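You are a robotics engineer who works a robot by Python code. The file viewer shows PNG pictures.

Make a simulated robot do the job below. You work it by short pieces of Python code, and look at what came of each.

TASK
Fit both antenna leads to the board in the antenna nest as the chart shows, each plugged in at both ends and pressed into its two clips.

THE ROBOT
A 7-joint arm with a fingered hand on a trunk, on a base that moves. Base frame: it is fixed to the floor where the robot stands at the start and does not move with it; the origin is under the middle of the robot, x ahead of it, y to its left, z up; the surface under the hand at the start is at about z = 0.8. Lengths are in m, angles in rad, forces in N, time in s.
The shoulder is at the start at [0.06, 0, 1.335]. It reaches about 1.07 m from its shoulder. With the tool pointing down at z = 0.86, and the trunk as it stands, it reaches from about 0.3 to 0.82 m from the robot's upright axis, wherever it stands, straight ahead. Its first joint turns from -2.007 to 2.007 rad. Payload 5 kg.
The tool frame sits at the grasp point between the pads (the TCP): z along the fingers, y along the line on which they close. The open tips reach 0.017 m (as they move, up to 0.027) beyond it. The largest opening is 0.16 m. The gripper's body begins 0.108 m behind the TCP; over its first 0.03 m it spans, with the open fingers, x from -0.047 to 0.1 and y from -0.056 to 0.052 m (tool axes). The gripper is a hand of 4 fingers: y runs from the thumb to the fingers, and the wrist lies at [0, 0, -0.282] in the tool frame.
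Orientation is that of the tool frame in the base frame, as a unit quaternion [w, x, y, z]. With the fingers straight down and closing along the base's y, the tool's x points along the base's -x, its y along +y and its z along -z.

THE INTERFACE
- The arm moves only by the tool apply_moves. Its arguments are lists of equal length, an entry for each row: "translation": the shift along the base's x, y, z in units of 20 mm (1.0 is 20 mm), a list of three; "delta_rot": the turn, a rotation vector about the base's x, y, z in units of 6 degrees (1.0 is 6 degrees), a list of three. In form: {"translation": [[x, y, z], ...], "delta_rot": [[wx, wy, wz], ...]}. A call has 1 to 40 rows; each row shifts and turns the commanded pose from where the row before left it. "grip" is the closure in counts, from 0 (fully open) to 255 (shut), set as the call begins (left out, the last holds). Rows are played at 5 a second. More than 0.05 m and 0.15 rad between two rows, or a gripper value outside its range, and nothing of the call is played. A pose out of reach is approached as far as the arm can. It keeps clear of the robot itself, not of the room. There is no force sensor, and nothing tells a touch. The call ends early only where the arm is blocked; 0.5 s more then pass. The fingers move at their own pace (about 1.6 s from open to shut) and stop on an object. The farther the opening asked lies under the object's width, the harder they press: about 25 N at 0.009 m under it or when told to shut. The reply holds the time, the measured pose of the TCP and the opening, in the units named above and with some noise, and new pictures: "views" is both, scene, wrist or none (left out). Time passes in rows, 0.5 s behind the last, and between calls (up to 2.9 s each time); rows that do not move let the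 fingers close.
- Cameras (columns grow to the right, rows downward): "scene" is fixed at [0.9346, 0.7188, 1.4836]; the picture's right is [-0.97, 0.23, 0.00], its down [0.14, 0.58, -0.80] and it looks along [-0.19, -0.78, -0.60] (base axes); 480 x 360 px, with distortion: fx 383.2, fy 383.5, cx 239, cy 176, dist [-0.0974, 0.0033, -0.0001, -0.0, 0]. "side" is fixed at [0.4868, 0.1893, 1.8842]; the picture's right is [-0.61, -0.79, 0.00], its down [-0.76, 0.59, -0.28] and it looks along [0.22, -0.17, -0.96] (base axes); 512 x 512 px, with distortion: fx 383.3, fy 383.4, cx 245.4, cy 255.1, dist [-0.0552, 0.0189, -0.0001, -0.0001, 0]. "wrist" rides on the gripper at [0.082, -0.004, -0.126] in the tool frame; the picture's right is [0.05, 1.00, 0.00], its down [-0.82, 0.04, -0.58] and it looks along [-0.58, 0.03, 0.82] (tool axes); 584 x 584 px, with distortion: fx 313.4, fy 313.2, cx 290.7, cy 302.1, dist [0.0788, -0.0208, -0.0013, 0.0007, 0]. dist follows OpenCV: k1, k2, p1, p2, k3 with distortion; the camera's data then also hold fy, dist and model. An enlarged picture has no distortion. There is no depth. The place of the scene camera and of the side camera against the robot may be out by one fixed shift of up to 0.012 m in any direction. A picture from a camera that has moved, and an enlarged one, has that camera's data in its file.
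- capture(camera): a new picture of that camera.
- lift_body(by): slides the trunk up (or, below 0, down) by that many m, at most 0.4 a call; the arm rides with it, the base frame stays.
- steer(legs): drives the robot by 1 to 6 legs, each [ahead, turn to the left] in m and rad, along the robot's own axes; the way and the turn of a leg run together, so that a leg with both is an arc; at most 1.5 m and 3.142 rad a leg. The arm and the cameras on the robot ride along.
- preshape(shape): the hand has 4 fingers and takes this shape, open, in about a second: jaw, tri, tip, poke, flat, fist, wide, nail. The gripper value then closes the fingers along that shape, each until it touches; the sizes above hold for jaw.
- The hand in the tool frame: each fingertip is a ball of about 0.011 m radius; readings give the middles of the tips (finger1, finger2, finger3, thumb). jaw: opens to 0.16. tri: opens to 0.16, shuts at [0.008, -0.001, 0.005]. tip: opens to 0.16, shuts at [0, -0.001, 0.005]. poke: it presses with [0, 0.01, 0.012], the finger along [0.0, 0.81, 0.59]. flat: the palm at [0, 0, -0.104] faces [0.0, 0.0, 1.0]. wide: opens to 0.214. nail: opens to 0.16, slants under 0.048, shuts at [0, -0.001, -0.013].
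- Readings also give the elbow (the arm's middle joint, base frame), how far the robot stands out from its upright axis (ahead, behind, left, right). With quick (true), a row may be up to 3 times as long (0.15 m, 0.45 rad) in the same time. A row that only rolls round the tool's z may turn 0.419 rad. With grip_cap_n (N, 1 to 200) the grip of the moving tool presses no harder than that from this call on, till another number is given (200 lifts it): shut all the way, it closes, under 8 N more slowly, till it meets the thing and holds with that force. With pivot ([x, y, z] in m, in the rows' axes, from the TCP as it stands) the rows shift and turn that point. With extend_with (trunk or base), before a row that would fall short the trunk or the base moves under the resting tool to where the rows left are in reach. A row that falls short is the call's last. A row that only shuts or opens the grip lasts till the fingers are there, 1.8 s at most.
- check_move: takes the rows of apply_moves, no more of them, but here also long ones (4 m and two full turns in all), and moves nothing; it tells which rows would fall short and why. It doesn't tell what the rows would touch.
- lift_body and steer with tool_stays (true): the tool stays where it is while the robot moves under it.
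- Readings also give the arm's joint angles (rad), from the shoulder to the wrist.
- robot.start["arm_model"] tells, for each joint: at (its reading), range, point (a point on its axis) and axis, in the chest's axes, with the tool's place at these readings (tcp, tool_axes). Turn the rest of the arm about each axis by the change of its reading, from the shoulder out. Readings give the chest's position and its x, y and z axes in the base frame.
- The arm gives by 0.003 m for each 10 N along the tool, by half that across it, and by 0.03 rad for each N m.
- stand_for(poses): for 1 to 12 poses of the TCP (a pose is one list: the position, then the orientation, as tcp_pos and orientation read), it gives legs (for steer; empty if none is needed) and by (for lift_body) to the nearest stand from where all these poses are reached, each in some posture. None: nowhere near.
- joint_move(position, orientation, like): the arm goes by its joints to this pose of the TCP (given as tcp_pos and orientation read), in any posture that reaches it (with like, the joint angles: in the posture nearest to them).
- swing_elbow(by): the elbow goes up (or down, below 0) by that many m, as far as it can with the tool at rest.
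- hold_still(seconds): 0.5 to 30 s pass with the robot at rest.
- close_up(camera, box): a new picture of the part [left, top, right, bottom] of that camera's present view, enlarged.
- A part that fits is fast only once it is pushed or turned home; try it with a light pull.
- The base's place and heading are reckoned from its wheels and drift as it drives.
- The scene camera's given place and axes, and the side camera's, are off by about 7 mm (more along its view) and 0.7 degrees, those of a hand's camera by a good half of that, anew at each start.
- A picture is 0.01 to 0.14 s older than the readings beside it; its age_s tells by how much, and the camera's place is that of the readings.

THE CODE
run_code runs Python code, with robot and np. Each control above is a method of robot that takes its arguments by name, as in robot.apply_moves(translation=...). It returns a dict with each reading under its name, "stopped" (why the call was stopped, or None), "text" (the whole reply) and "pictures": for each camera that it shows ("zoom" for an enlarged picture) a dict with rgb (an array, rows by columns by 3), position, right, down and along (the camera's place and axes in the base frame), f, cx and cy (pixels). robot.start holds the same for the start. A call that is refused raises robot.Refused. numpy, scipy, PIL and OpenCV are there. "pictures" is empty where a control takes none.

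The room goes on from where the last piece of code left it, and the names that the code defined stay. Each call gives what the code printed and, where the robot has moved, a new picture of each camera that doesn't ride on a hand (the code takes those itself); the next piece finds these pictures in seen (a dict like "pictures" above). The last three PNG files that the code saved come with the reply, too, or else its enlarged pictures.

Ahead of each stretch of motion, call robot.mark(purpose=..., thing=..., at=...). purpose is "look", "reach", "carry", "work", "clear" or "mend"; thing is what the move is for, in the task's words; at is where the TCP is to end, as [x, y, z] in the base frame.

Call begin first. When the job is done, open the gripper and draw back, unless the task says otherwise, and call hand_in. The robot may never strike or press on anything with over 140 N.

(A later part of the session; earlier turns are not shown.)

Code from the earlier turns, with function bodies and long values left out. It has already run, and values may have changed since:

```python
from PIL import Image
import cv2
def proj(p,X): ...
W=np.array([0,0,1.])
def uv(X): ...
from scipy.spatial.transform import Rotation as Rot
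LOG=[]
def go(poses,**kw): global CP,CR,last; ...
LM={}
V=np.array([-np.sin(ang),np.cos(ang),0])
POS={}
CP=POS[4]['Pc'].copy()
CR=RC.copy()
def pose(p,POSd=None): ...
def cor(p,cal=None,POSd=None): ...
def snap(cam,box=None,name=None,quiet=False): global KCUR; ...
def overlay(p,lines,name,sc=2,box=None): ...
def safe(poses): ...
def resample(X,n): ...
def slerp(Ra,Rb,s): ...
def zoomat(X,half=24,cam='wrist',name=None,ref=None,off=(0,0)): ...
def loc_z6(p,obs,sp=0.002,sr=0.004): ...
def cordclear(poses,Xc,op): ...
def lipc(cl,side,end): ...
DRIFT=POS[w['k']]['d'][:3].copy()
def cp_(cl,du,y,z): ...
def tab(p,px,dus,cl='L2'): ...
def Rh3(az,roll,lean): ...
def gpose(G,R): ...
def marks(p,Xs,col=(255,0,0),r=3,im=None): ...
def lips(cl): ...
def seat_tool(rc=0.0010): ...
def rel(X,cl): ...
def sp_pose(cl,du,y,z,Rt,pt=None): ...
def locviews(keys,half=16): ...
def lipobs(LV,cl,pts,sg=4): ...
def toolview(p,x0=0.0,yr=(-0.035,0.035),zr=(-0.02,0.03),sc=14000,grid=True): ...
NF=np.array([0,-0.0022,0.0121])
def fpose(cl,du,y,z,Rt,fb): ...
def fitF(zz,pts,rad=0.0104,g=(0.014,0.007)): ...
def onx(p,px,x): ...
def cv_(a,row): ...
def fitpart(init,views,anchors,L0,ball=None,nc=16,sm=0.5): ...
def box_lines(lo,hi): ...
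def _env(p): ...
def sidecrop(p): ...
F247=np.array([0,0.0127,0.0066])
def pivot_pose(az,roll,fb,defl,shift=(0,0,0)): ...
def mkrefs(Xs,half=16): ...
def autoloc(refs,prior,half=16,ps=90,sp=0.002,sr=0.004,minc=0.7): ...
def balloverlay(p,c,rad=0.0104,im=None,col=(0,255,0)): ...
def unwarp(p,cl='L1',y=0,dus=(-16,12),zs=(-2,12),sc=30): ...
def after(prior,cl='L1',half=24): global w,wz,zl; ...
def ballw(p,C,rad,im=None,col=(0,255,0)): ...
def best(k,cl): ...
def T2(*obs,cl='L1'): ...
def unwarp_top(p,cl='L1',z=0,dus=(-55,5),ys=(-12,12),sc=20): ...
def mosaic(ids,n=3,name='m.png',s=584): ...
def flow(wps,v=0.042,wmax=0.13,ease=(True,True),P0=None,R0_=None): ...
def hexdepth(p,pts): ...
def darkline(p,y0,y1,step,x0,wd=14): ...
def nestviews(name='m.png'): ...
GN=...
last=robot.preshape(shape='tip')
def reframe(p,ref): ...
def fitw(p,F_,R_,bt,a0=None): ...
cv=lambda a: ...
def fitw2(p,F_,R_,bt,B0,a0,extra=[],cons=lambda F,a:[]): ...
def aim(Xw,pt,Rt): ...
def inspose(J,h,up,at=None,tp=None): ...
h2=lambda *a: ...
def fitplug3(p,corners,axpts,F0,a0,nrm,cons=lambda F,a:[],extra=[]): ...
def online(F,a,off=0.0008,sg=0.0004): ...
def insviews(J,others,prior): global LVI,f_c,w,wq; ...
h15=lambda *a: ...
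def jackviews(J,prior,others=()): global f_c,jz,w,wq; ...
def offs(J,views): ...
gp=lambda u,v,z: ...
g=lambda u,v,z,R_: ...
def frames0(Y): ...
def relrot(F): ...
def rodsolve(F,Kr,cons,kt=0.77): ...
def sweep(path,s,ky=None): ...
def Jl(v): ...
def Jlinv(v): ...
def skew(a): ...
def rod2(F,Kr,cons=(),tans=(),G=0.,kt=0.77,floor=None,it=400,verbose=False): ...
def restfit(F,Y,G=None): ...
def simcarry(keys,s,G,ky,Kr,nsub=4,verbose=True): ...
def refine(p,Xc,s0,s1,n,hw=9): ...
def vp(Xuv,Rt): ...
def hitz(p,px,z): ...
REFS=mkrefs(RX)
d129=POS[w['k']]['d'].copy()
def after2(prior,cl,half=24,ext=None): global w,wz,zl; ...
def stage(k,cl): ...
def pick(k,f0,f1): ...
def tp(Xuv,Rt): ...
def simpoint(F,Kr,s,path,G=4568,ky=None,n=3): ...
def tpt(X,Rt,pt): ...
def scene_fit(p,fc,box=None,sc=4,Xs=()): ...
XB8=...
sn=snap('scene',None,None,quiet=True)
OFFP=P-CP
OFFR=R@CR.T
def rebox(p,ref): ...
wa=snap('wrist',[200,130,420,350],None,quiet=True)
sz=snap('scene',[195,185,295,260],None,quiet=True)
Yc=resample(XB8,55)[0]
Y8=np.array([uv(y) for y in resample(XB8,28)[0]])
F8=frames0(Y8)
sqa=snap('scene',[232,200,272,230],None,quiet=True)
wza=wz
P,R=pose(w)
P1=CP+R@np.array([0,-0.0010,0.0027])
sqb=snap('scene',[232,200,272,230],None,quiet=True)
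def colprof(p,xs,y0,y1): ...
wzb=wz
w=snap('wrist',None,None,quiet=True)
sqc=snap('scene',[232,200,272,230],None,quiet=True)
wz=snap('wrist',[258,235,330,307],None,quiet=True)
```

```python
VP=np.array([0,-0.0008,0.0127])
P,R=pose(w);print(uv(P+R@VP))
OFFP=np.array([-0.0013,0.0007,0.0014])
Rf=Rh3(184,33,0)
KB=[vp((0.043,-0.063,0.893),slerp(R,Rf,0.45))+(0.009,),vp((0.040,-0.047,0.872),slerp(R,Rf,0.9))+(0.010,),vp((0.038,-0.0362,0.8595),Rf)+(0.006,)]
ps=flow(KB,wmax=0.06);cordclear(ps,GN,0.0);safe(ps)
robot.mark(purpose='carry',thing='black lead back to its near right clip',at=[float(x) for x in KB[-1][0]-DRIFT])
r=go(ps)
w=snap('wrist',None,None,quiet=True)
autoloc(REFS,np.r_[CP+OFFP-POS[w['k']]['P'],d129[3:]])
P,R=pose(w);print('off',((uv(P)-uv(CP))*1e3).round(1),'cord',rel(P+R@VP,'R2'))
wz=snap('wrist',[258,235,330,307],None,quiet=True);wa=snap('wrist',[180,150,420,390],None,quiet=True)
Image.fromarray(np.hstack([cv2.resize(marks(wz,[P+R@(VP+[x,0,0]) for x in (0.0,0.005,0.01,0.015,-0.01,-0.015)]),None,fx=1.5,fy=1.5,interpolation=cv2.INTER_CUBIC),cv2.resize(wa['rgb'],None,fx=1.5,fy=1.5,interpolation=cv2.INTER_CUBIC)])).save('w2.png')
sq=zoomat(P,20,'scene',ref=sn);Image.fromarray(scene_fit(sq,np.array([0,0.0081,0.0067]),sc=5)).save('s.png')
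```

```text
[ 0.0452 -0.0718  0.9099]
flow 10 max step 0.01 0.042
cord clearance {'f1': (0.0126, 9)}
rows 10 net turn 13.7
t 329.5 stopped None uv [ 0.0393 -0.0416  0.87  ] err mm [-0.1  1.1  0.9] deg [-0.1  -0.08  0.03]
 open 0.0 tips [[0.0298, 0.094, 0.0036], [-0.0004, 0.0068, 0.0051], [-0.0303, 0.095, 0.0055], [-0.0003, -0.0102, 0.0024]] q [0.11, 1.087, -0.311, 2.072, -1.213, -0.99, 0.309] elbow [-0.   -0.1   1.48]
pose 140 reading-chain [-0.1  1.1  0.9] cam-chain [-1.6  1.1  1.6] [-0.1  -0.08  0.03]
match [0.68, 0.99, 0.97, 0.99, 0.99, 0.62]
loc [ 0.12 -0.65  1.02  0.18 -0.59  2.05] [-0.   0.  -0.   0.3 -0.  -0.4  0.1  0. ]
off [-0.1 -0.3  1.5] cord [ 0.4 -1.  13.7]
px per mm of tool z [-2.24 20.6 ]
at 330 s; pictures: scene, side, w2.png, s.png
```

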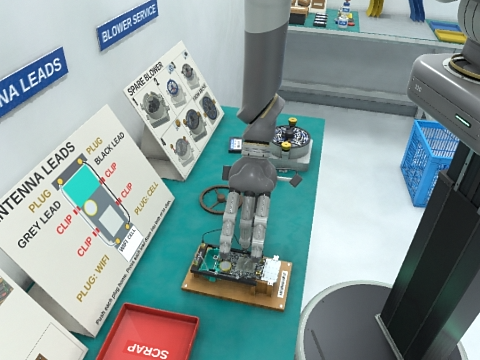

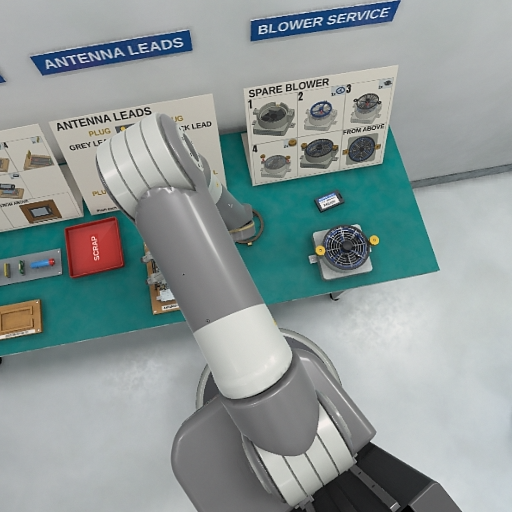

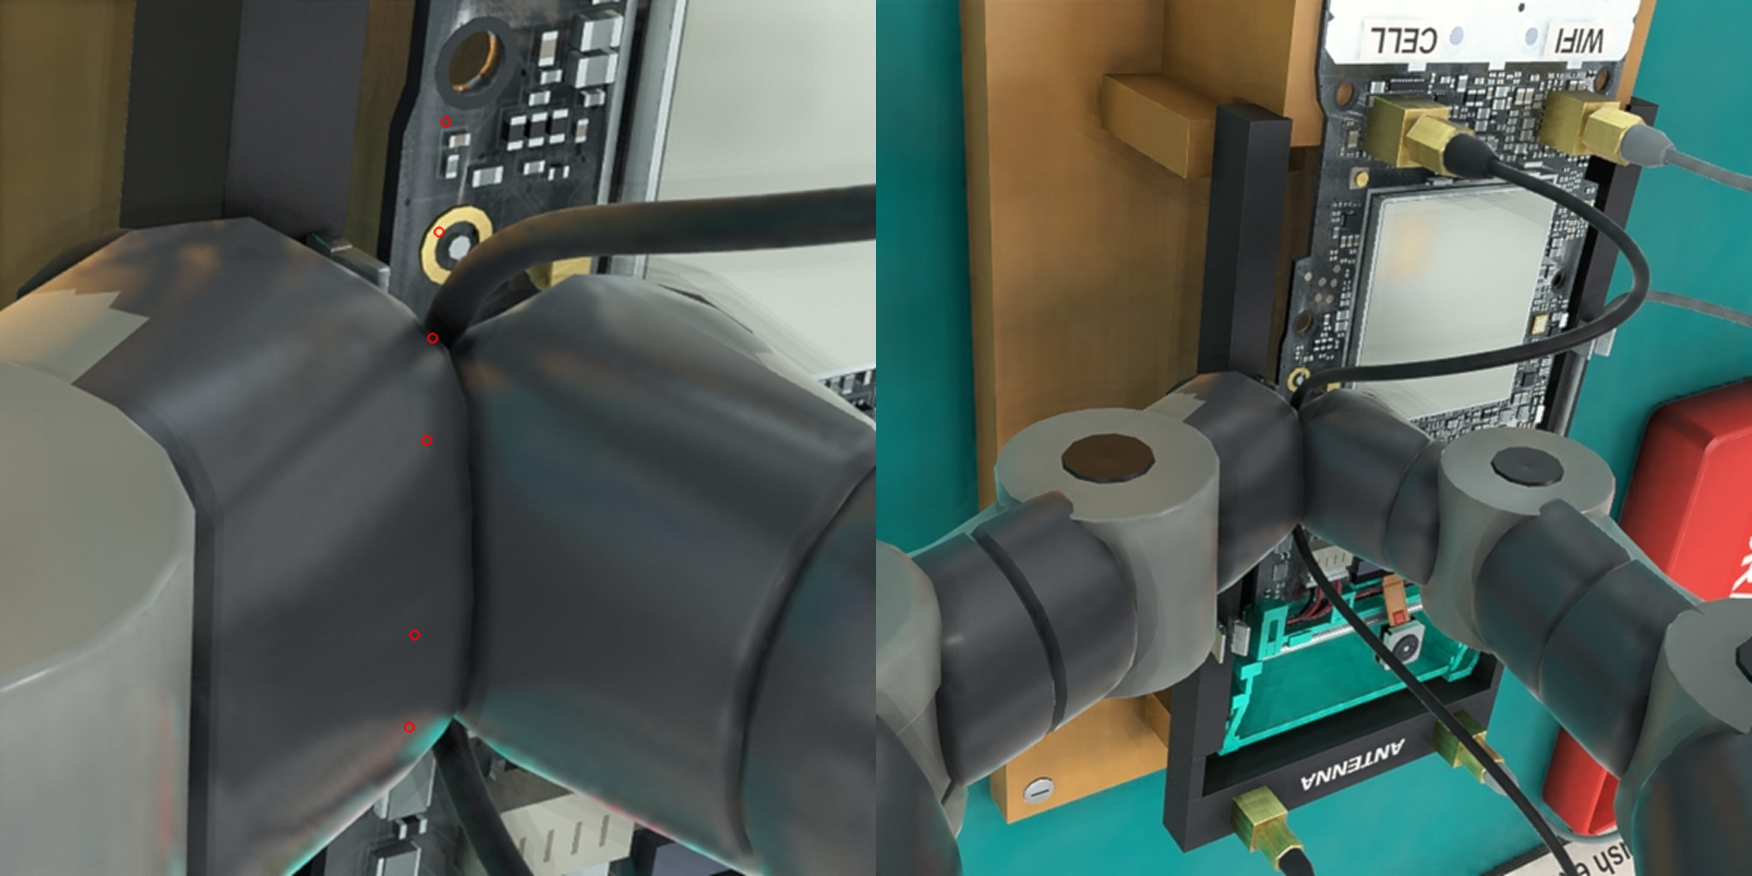

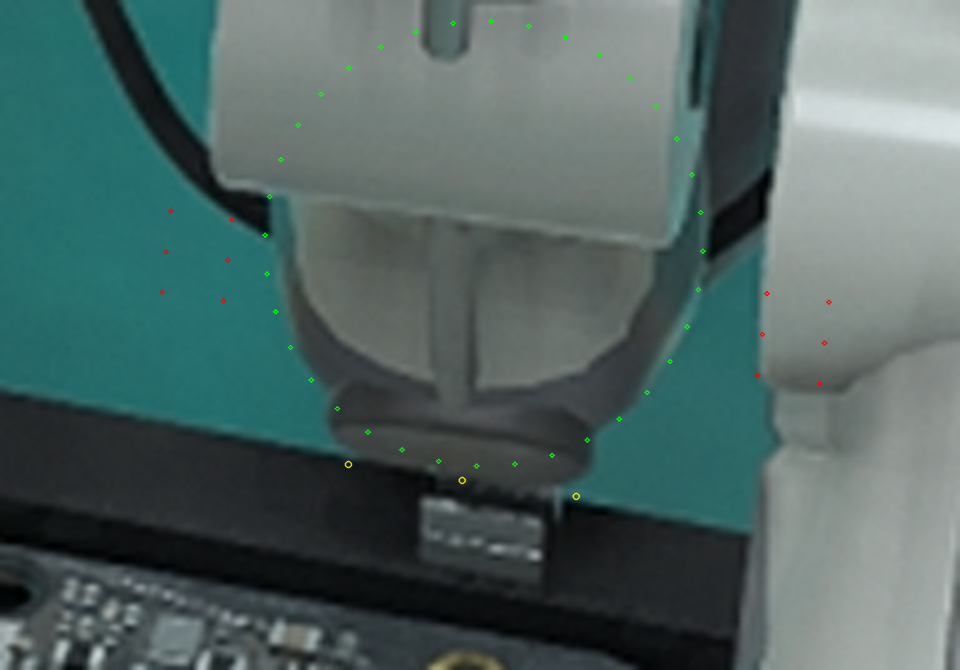

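```python
P,R=pose(w);OFFP=P-CP;OFFR=R@CR.T;RG=R.copy();d140=POS[w['k']]['d'].copy()
pts=[(0,-0.1,11.2),(-0.4,0.4,8.6),(-0.7,0.6,6.2),(-0.8,0.6,4.0),(-0.9,0.6,1.8),(-1.0,0.6,-0.6)]
ps=[sp_pose('R2',*a_,RG,VP) for a_ in pts]
robot.mark(purpose='work',thing='black lead into its near right clip',at=[float(x) for x in ps[-1][0]-DRIFT])
r=go(ps)
fc=after2(d140,'R2',ext=W*0.004-V*0.0015)
P,R=pose(w);print('cord',rel(P+R@VP,'R2'))
sq=zoomat(P,20,'scene',ref=sn);Image.fromarray(scene_fit(sq,np.array([0,0.0081,0.0067]),sc=5)).save('s.png')
```

```text
t 331.1 stopped None uv [ 0.0378 -0.0431  0.8601] err mm [-1.7 -1.7  5.3] deg [ 0.04 -0.14  0.12]
 open 0.0 tips [[0.0303, 0.1025, 0.0011], [-0.0009, 0.0077, 0.0045], [-0.0297, 0.1022, 0.0014], [-0.0007, -0.0093, 0.0032]] q [0.117, 1.115, -0.302, 2.059, -1.194, -0.988, 0.286] elbow [-0.   -0.1   1.47]
pose 141 reading-chain [-1.7 -1.7  5.3] cam-chain [-3. -1.  4.] [ 0.04 -0.14  0.12]
match [0.72, 0.79, 0.89, 0.97, 0.96, 0.64]
loc [-0.59 -1.42  3.19 -0.44 -1.79  0.6 ] [ 0.3  0.2 -0.1  0.2  0.2 -0.  -0.3  0.  -0.1 -0.3]
defl [-0.4 -2.1  3.5] rot [ 0.06 -0.09 -0.05]
F by reading [-1.7  2.5 14.4] T [ -0.4 -14.6   5.7]
cord [-1.3 -1.5  2.9]
px per mm of tool z [-2.26 20.37]
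at 331 s; pictures: scene, side, m.png, s.png
```

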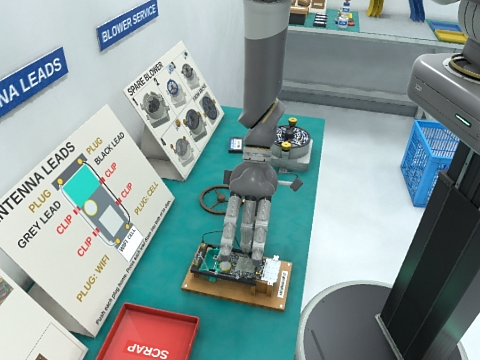

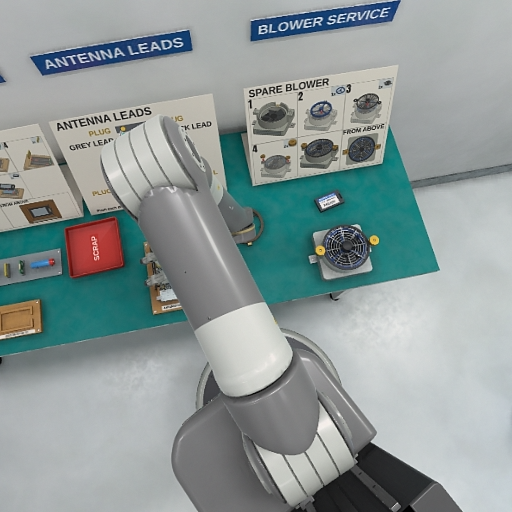

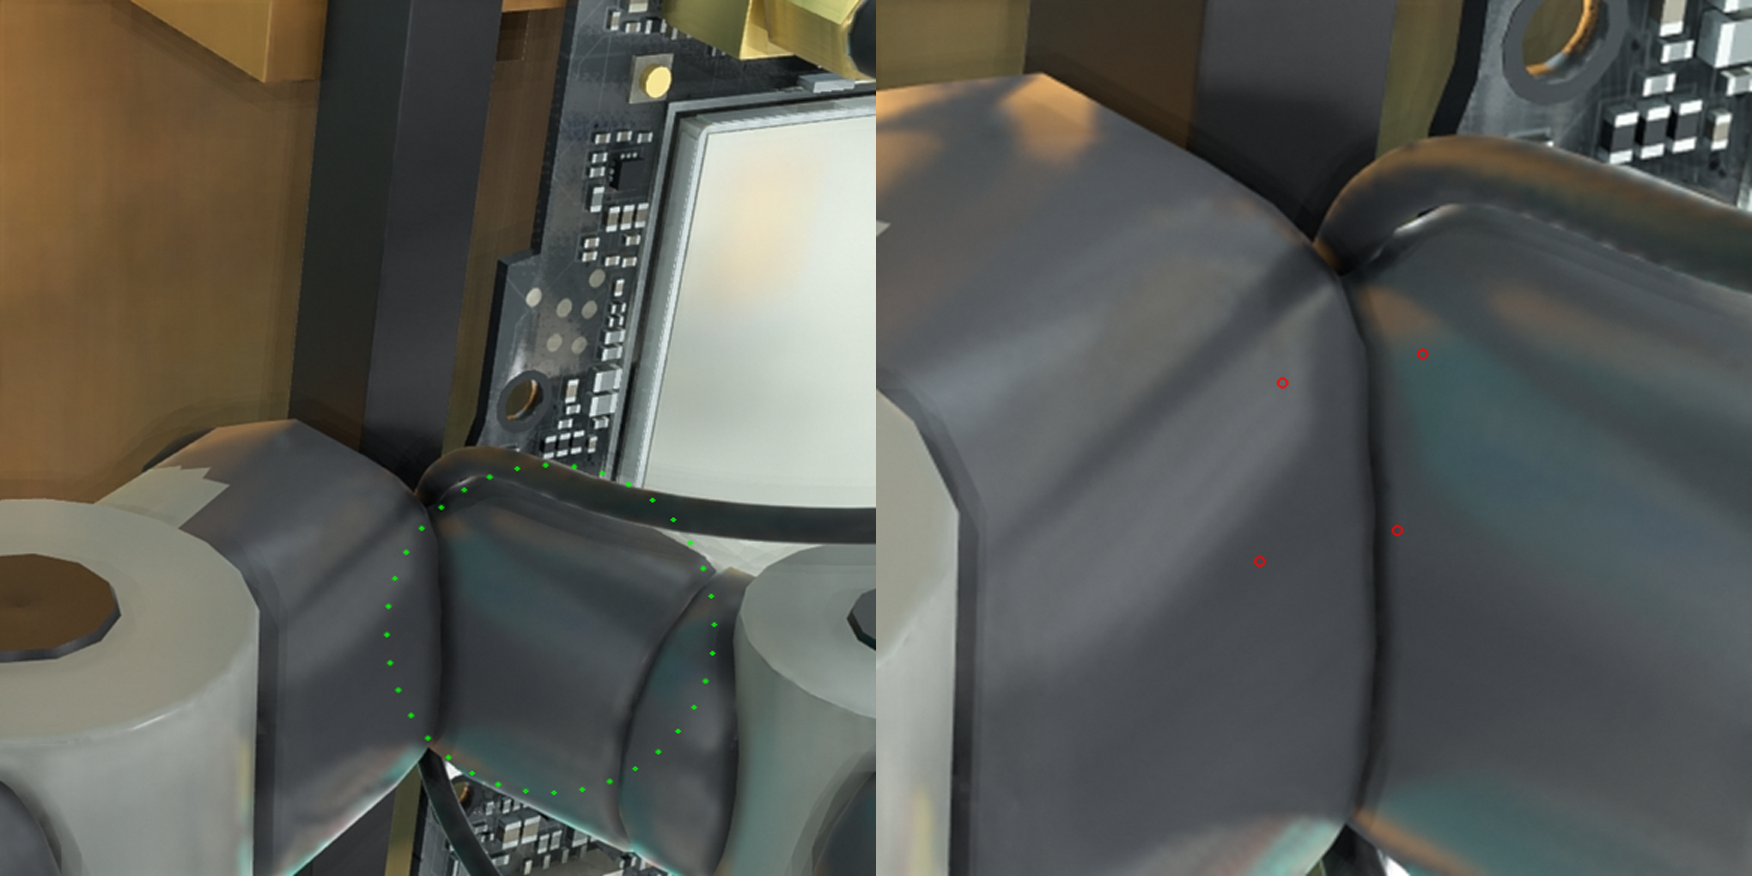

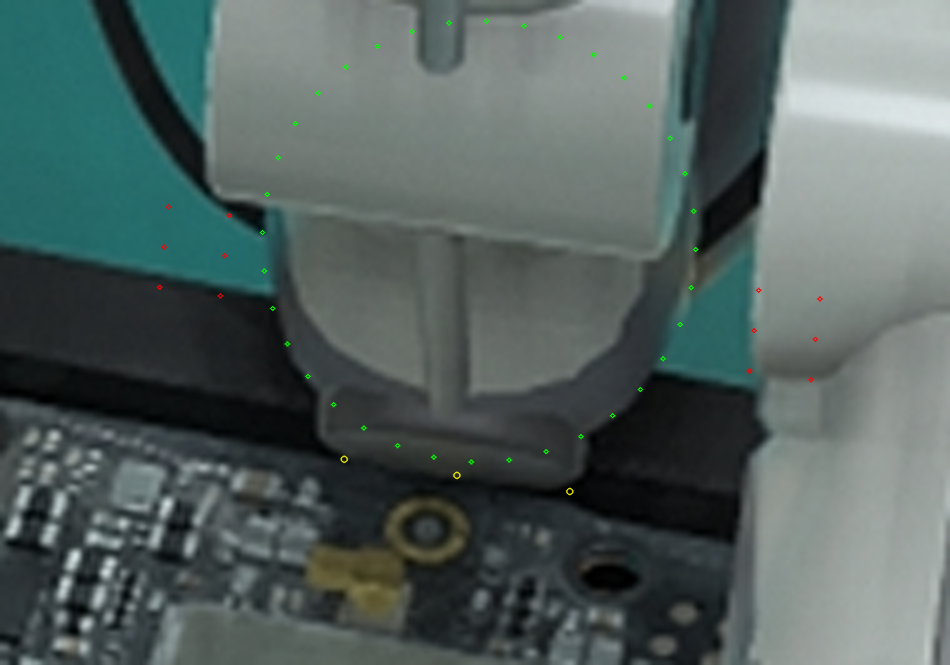

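```python
print('now F247 free',rel(CP+OFFP+OFFR@CR@F247,'R2'))
st1=[fpose('R2',-0.9,6.6,9.3,Rh3(184,37,0),F247),fpose('R2',-0.5,4.4,8.0,Rh3(184,41,0),F247)]
d141=POS[w['k']]['d'].copy()
r=go(st1)
w=snap('wrist',None,'w.png',quiet=True);POS[w['k']]['d']=np.r_[CP+OFFP+W*0.006-V*0.0018-POS[w['k']]['P'],d141[3:]]
wz=snap('wrist',[258,235,330,307],None,quiet=True)
sq=zoomat(P,20,'scene',ref=sn)
Image.fromarray(np.hstack([cv2.resize(wz['rgb'],None,fx=1.5,fy=1.5,interpolation=cv2.INTER_CUBIC),np.vstack([cv2.resize(sq['rgb'],None,fx=2,fy=2,interpolation=cv2.INTER_CUBIC),np.zeros((876-2*sq['rgb'].shape[0],2*sq['rgb'].shape[1],3),np.uint8)])])).save('w2.png')
LV=locviews(['cam','antR','cell','wifi','R1','R2'],half=16)
```

```text
now F247 free [-1.6  8.6 11.9]
t 331.9 stopped None uv [ 0.0396 -0.0461  0.8565] err mm [-0.6 -1.3  7.5] deg [ 0.24 -0.32  0.37]
 open 0.0 tips [[0.0303, 0.1025, 0.0011], [-0.0001, 0.0102, 0.0056], [-0.0301, 0.1028, -0.0002], [0.0, -0.0069, 0.0028]] q [0.243, 1.18, -0.262, 1.998, -1.211, -1.129, 0.283] elbow [ 0.02 -0.14  1.45]
pose 142 reading-chain [-0.6 -1.3  7.5] cam-chain [-3.1 -1.4  5.5] [ 0.24 -0.32  0.37]
at 332 s; pictures: scene, side, w.png, w2.png, m.png
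```

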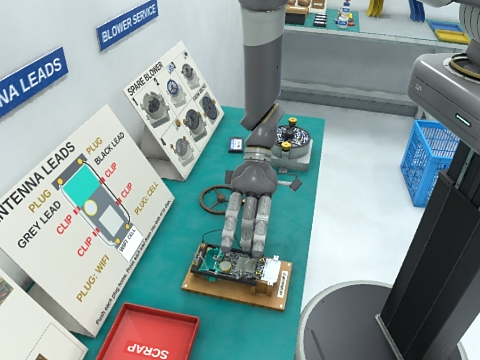

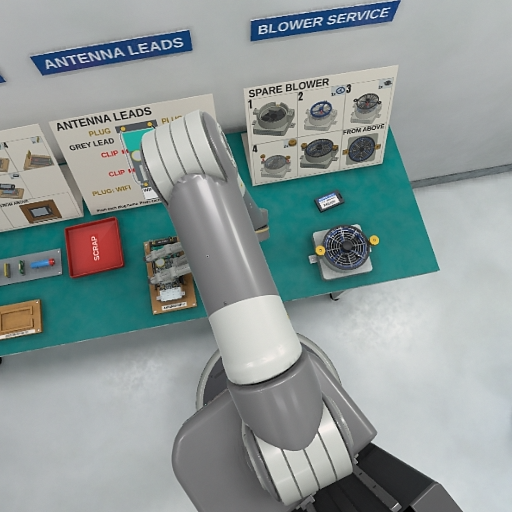

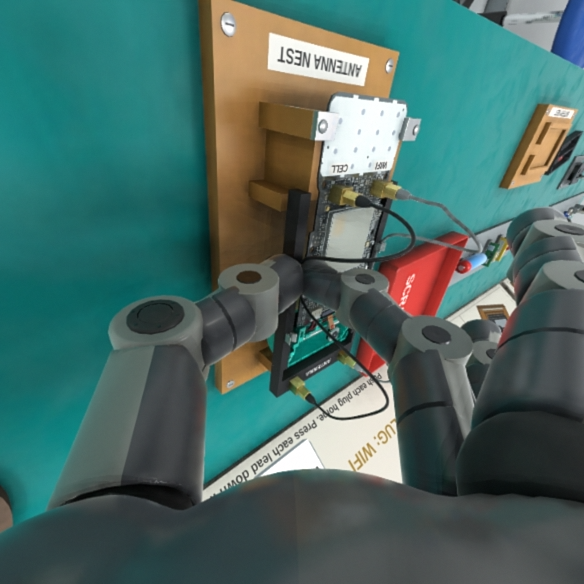

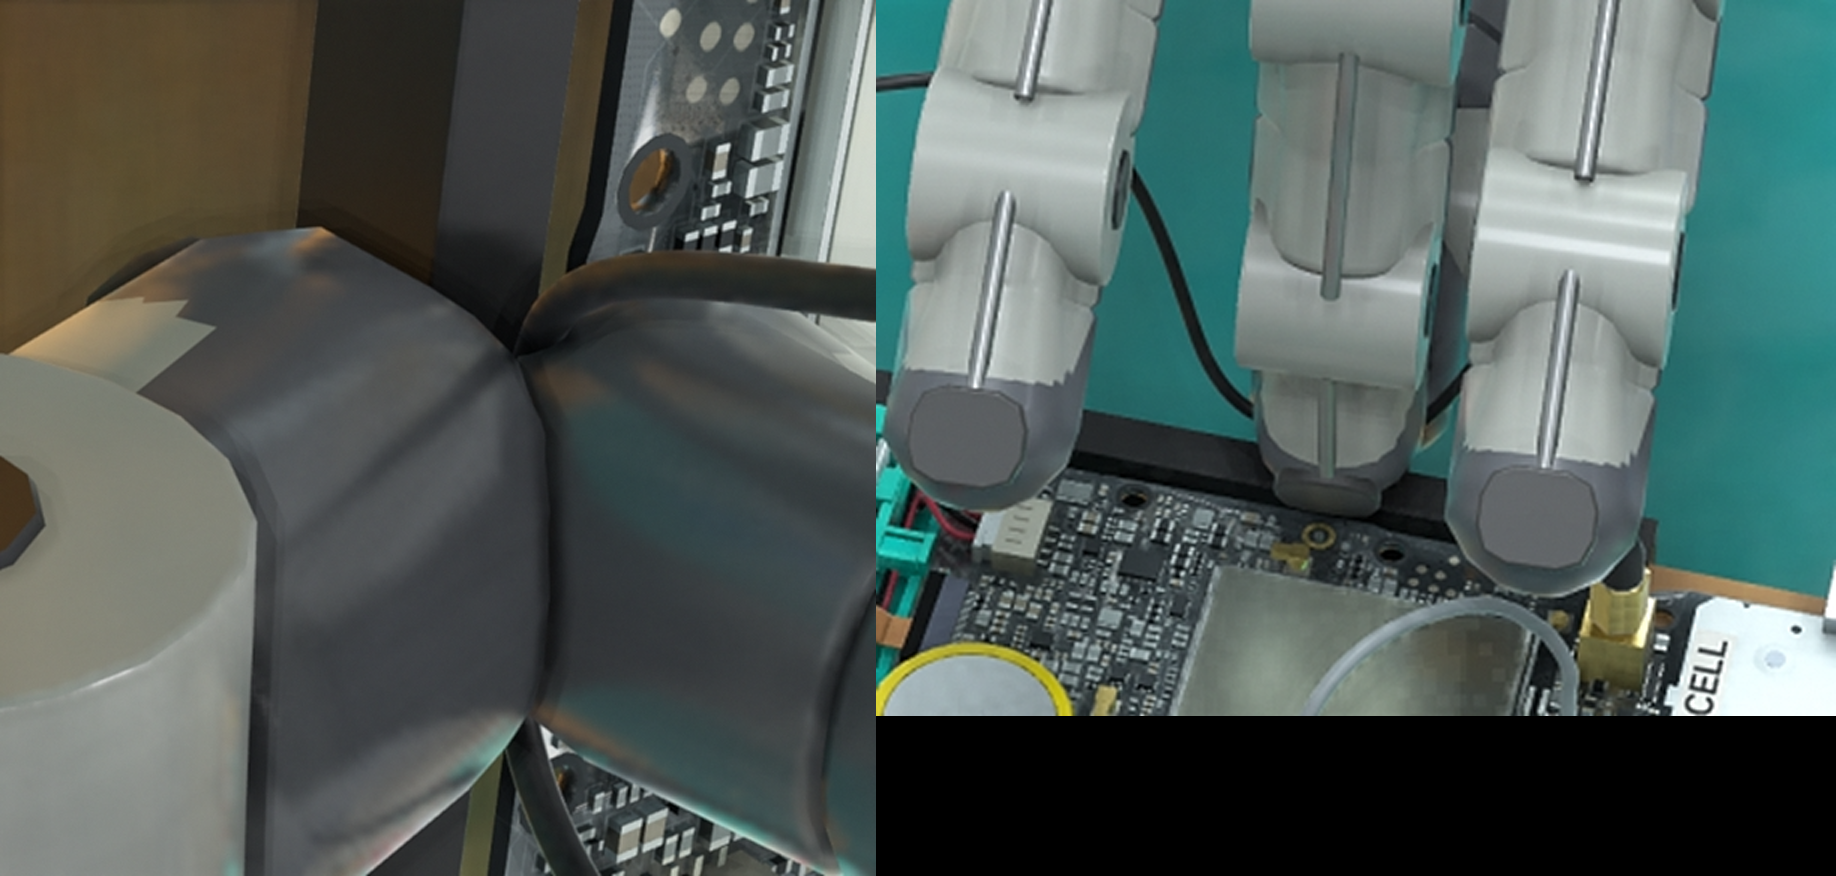

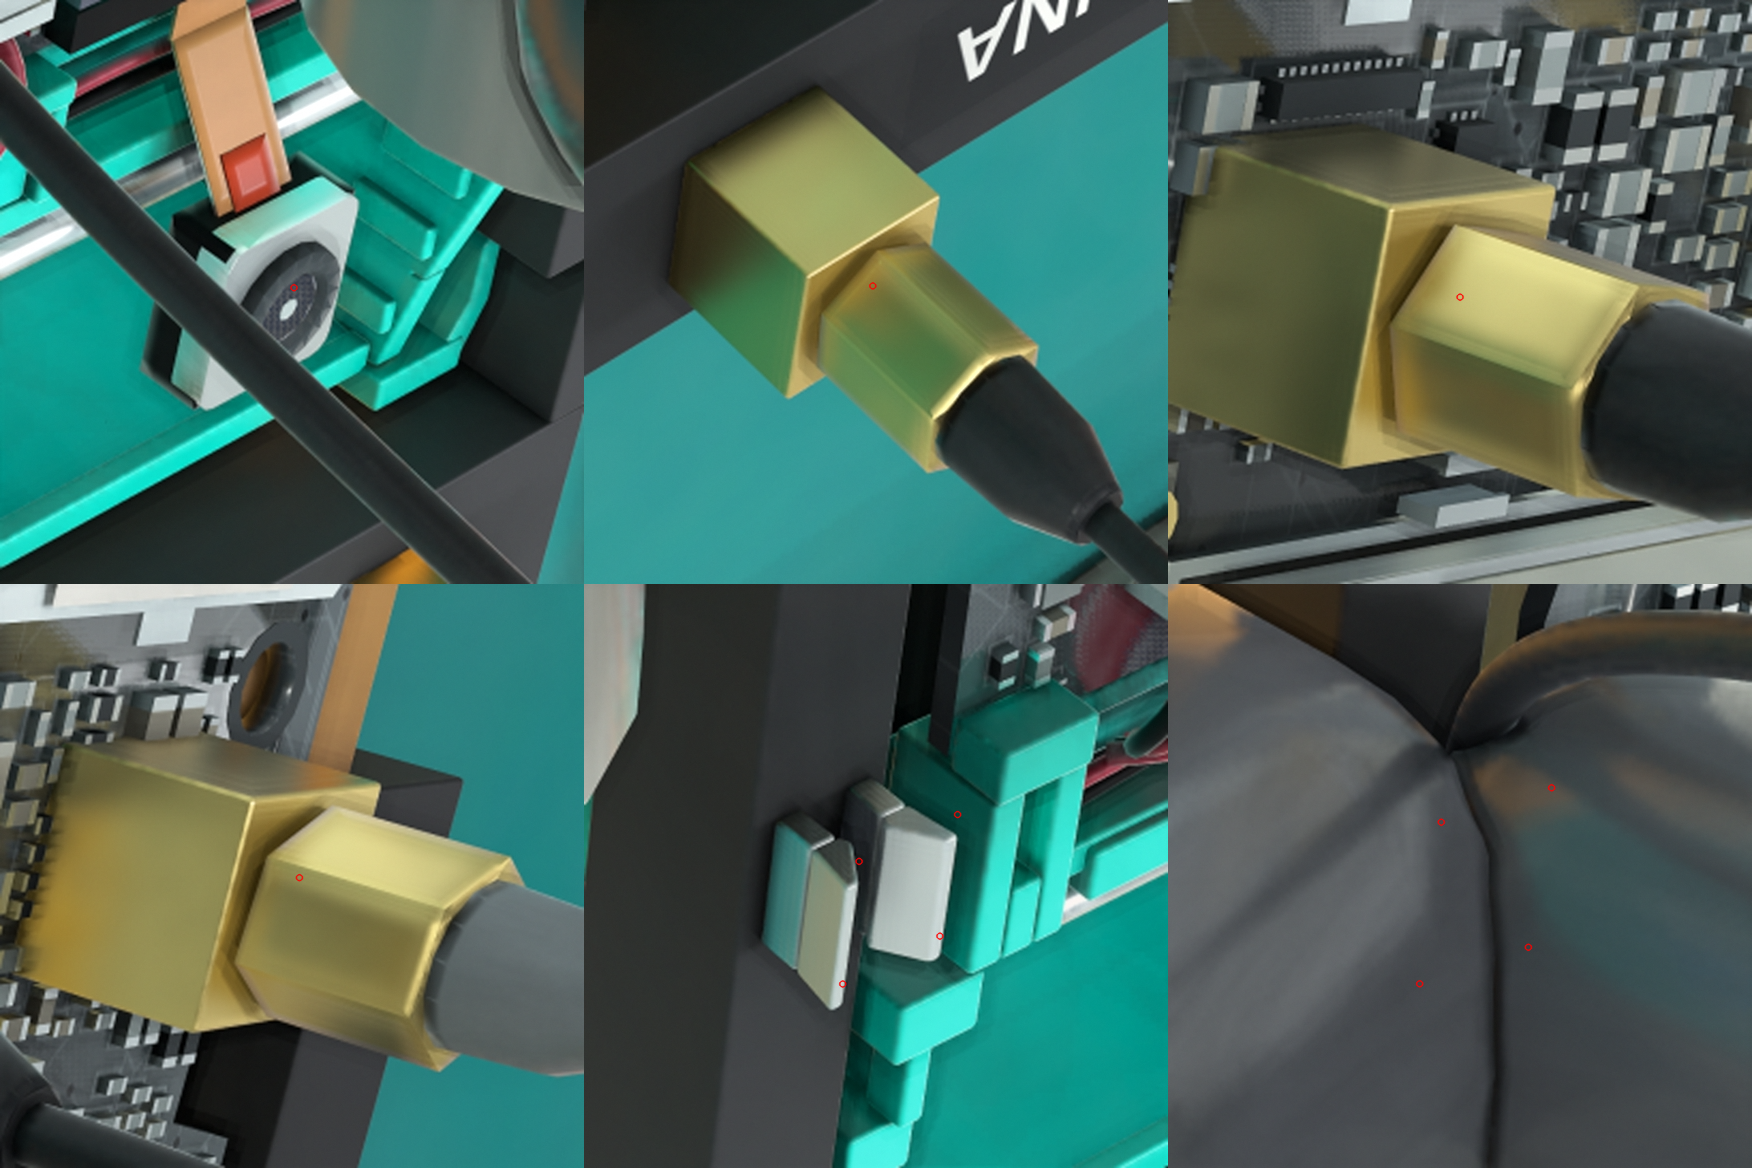

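```python
loc_z6(w,[(LM['cam'],(288,308),LV['cam'],3),(LM['antR'],((938+790)/2-584,(198+397)/2),LV['antR'],4),(LM['cell'],((1553+1344)/2-1168,(186+466)/2),LV['cell'],4),(LM['wifi'],((378+198)/2,(785+1030)/2-584),LV['wifi'],4),(lipc('R1',-1,1),(834-584,1007-584),LV['R1'],4),(lipc('R1',1,1),(934-584,959-584),LV['R1'],4)],sp=0.005)
P,R=pose(w);print('defl',((uv(P)-uv(CP+OFFP))*1e3).round(1))
ft=np.array(last['fingertips']);fc=ft[1]*[0,1,1]+[0,0.0011,0.0008];print('F',rel(P+R@fc,'R2'),'T',rel(P+R@(ft[3]*[0,1,1]+[0,-0.001,0]),'R2'),'nail',rel(P+R@(fc+NF),'R2'),'pinch',rel(P+R@(fc+[0,-0.0088,0.006]),'R2'))
wa=snap('wrist',[270,190,430,350],None,quiet=True)
sq2=zoomat(cp_('R2',0,0,12),14,'scene',ref=sn)
Image.fromarray(np.hstack([cv2.resize(wa['rgb'],None,fx=1.5,fy=1.5,interpolation=cv2.INTER_CUBIC),np.vstack([cv2.resize(sq2['rgb'],None,fx=2,fy=2,interpolation=cv2.INTER_CUBIC),np.zeros((876-2*sq2['rgb'].shape[0],2*sq2['rgb'].shape[1],3),np.uint8)])])).save('m.png')
```

```text
loc [-1.04 -0.62  4.91 -1.34 -1.33  0.21] [-0.4 -0.4  0.6  1.3 -0.   0.7  0.2 -0.5  0.3 -0.5 -0.4 -0.5]
defl [-0.9 -1.5  6. ]
F [-1.4  1.7 13.3] T [ -0.2 -15.1   3.3] nail [-1.8  8.   2.7] pinch [-1.1 -1.   3. ]
at 332 s; pictures: m.png
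```

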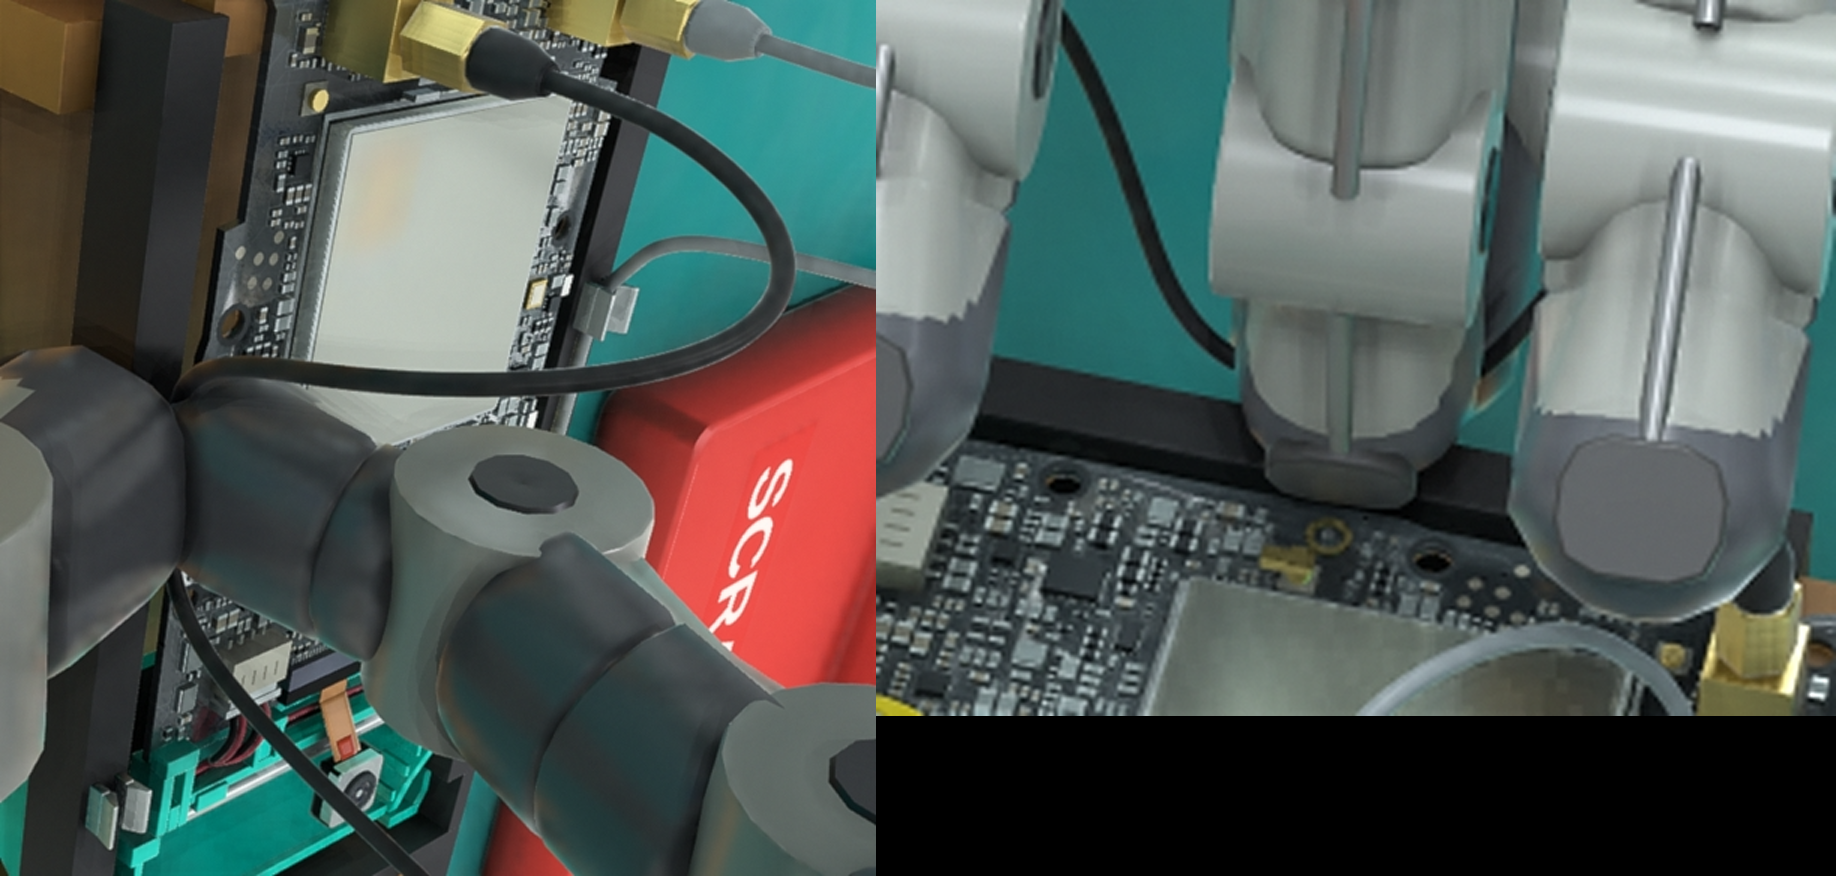

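```python
cw=np.array([(400,378),(330,373),(270,368),(232,368),(205,377),(186,393),(177,585),(186,617),(205,655),(240,705),(290,755),(350,812)])/1.5
cz=np.array([(860,288),(760,281),(660,273),(610,279),(565,298),(538,325),(524,350),(519,735),(530,770),(550,820),(575,865)])/1.5
cs=(np.array([(1070,35),(1095,90),(1120,155),(1145,225),(1170,285),(1198,325),(1226,353),(1492,358),(1515,335),(1535,307)])-[876,0])/2.
init=[cp_('R2',*p_) for p_ in [(-22,0,35),(-18,0,18),(-11,-1,7),(-1,-1,3.5),(9,-1,6),(16,0,15),(22,2,28),(28,4,42),(34,6,50)]]
for sm in (0.5,1.5):
    Xp=fitpart(init,[(wa,cw),(wz,cz),(sq2,cs)],[(0,init[0],0.02),(1,init[-1],0.02)],0.108,sm=sm,nc=18)
    Yp=np.array([rel(x,'R2') for x in Xp]);print([Yp[np.argmin(abs(Yp[:,0]-d)+(Yp[:,2]>25)*99)].tolist() for d in (-14,-10,-6,-3,0,3,6,10,14)])
```

```text
rms 0.63 length 0.1074
[[-14.0, -6.0, 12.4], [-9.9, -4.3, 7.8], [-6.2, -3.2, 5.3], [-2.9, -2.6, 4.1], [-0.1, -2.2, 3.6], [3.1, -1.9, 3.8], [5.9, -1.7, 4.4], [10.0, -1.8, 6.5], [13.9, -2.2, 10.2]]
rms 0.61 length 0.1081
[[-14.1, -6.2, 12.6], [-9.9, -4.1, 7.6], [-6.2, -3.0, 5.0], [-3.2, -2.5, 3.9], [0.0, -2.1, 3.4], [2.9, -1.8, 3.5], [6.0, -1.7, 4.3], [9.9, -1.8, 6.3], [14.0, -2.2, 10.3]]
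at 332 s; pictures: none, as the robot has not moved
```

```python
ln=[(cp_('R2',-40,y,0),cp_('R2',60,y,0)) for y in(-3.5,3.5)]
i1=overlay(wz,ln,None,sc=2);i2=overlay(sq2,ln,None,sc=2)
def dots(im,p,Xs,col,sc=2,r=2):
    for X in Xs:
        a_=(proj(cor(p),X)+0.5)*sc-0.5;cv2.circle(im,tuple(np.round(a_*16).astype(int)),r*16,col,1,cv2.LINE_AA,4)
for im,p in((i1,wz),(i2,sq2)):
    dots(im,p,Xp[::3],(0,255,0));dots(im,p,lips('R2'),(255,255,0),r=4)
Image.fromarray(np.hstack([i1[150:1050,400:1168],np.vstack([i2,np.zeros((900-i2.shape[0],i2.shape[1],3),np.uint8)])])).save('m.png')
sR1=zoomat(cp_('R1',0,0,3),8,'scene',ref=sn)
s134=snap('scene',[236,240,256,255],None,quiet=True)
print([ (p['id'],p['k'],round(p['f'])) for p in LOG if p['cam']=='scene' and p['k'] in (133,134,135)])
ims=[]
for p in [p for p in LOG if p['cam']=='scene' and p['k']==134 and 1500<p['f']<2100][:1]:
    im=cv2.resize(p['rgb'],None,fx=6,fy=6,interpolation=cv2.INTER_CUBIC);dots(im,p,lips('R2')+lips('R1')+[cp_('R2',d,y,0) for d in range(-20,60,5) for y in(-3.5,3.5)],(255,0,0),sc=6)
    Image.fromarray(im[1600:2100,700:1800]).save('s.png')
```

```text
[(842, 133, 1818), (851, 134, 1818), (858, 134, 383), (859, 134, 4878), (863, 135, 1818), (870, 135, 383), (871, 135, 3422)]
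at 332 s; pictures: m.png, s.png
```

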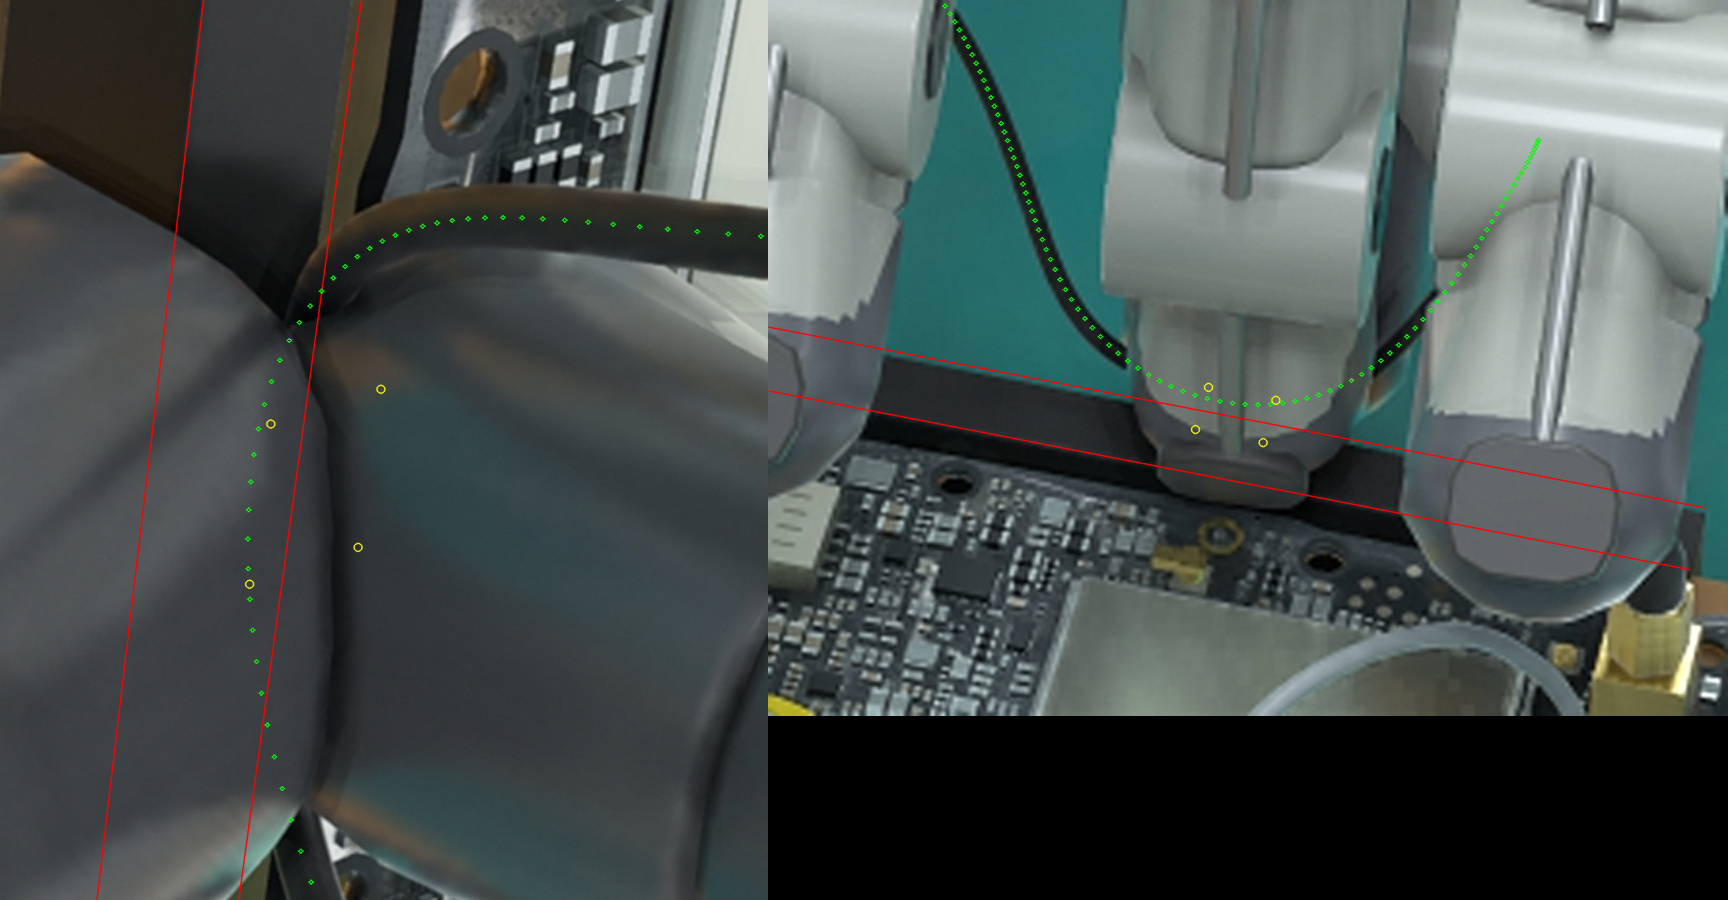

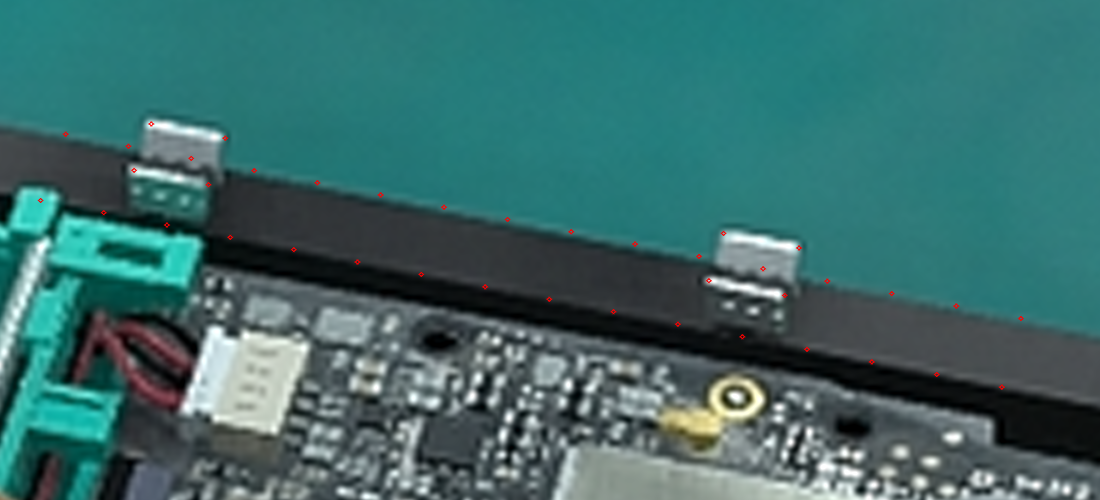

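```python
st2=[fpose('R2',du,y,z,Rh3(184,ro,0),F247) for du,y,z,ro in [(-0.2,2.7,7.3,43.5),(0.1,1.3,6.9,47),(0.4,0.1,6.7,51),(0.7,-0.8,6.6,55),(1.0,-1.5,6.6,59)]]
d142=POS[w['k']]['d'].copy()
r=go(st2,grip=247,grip_cap_n=18)
w=snap('wrist',None,'w.png',quiet=True);POS[w['k']]['d']=np.r_[CP+OFFP+W*0.003-V*0.002-POS[w['k']]['P'],d142[3:]]
wz=snap('wrist',[243,200,353,310],'wz.png',quiet=True)
LV=locviews(['cam','antR','cell','wifi','R1','R2'],half=16)
```

```text
t 333.4 stopped None uv [ 0.039  -0.0509  0.8477] err mm [-2.6 -0.9  4.2] deg [ 0.14 -0.11  0.29]
 open 0.0056 tips [[0.0301, 0.1239, -0.015], [-0.0004, 0.0164, 0.0067], [-0.03, 0.1225, -0.0128], [-0.0004, -0.0147, 0.0043]] q [0.482, 1.361, -0.166, 1.812, -1.283, -1.407, 0.349] elbow [ 0.04 -0.23  1.38]
pose 143 reading-chain [-2.6 -0.9  4.2] cam-chain [-3.1 -0.5  3.4] [ 0.14 -0.11  0.29]
at 333 s; pictures: scene, side, w.png, wz.png, m.png
```

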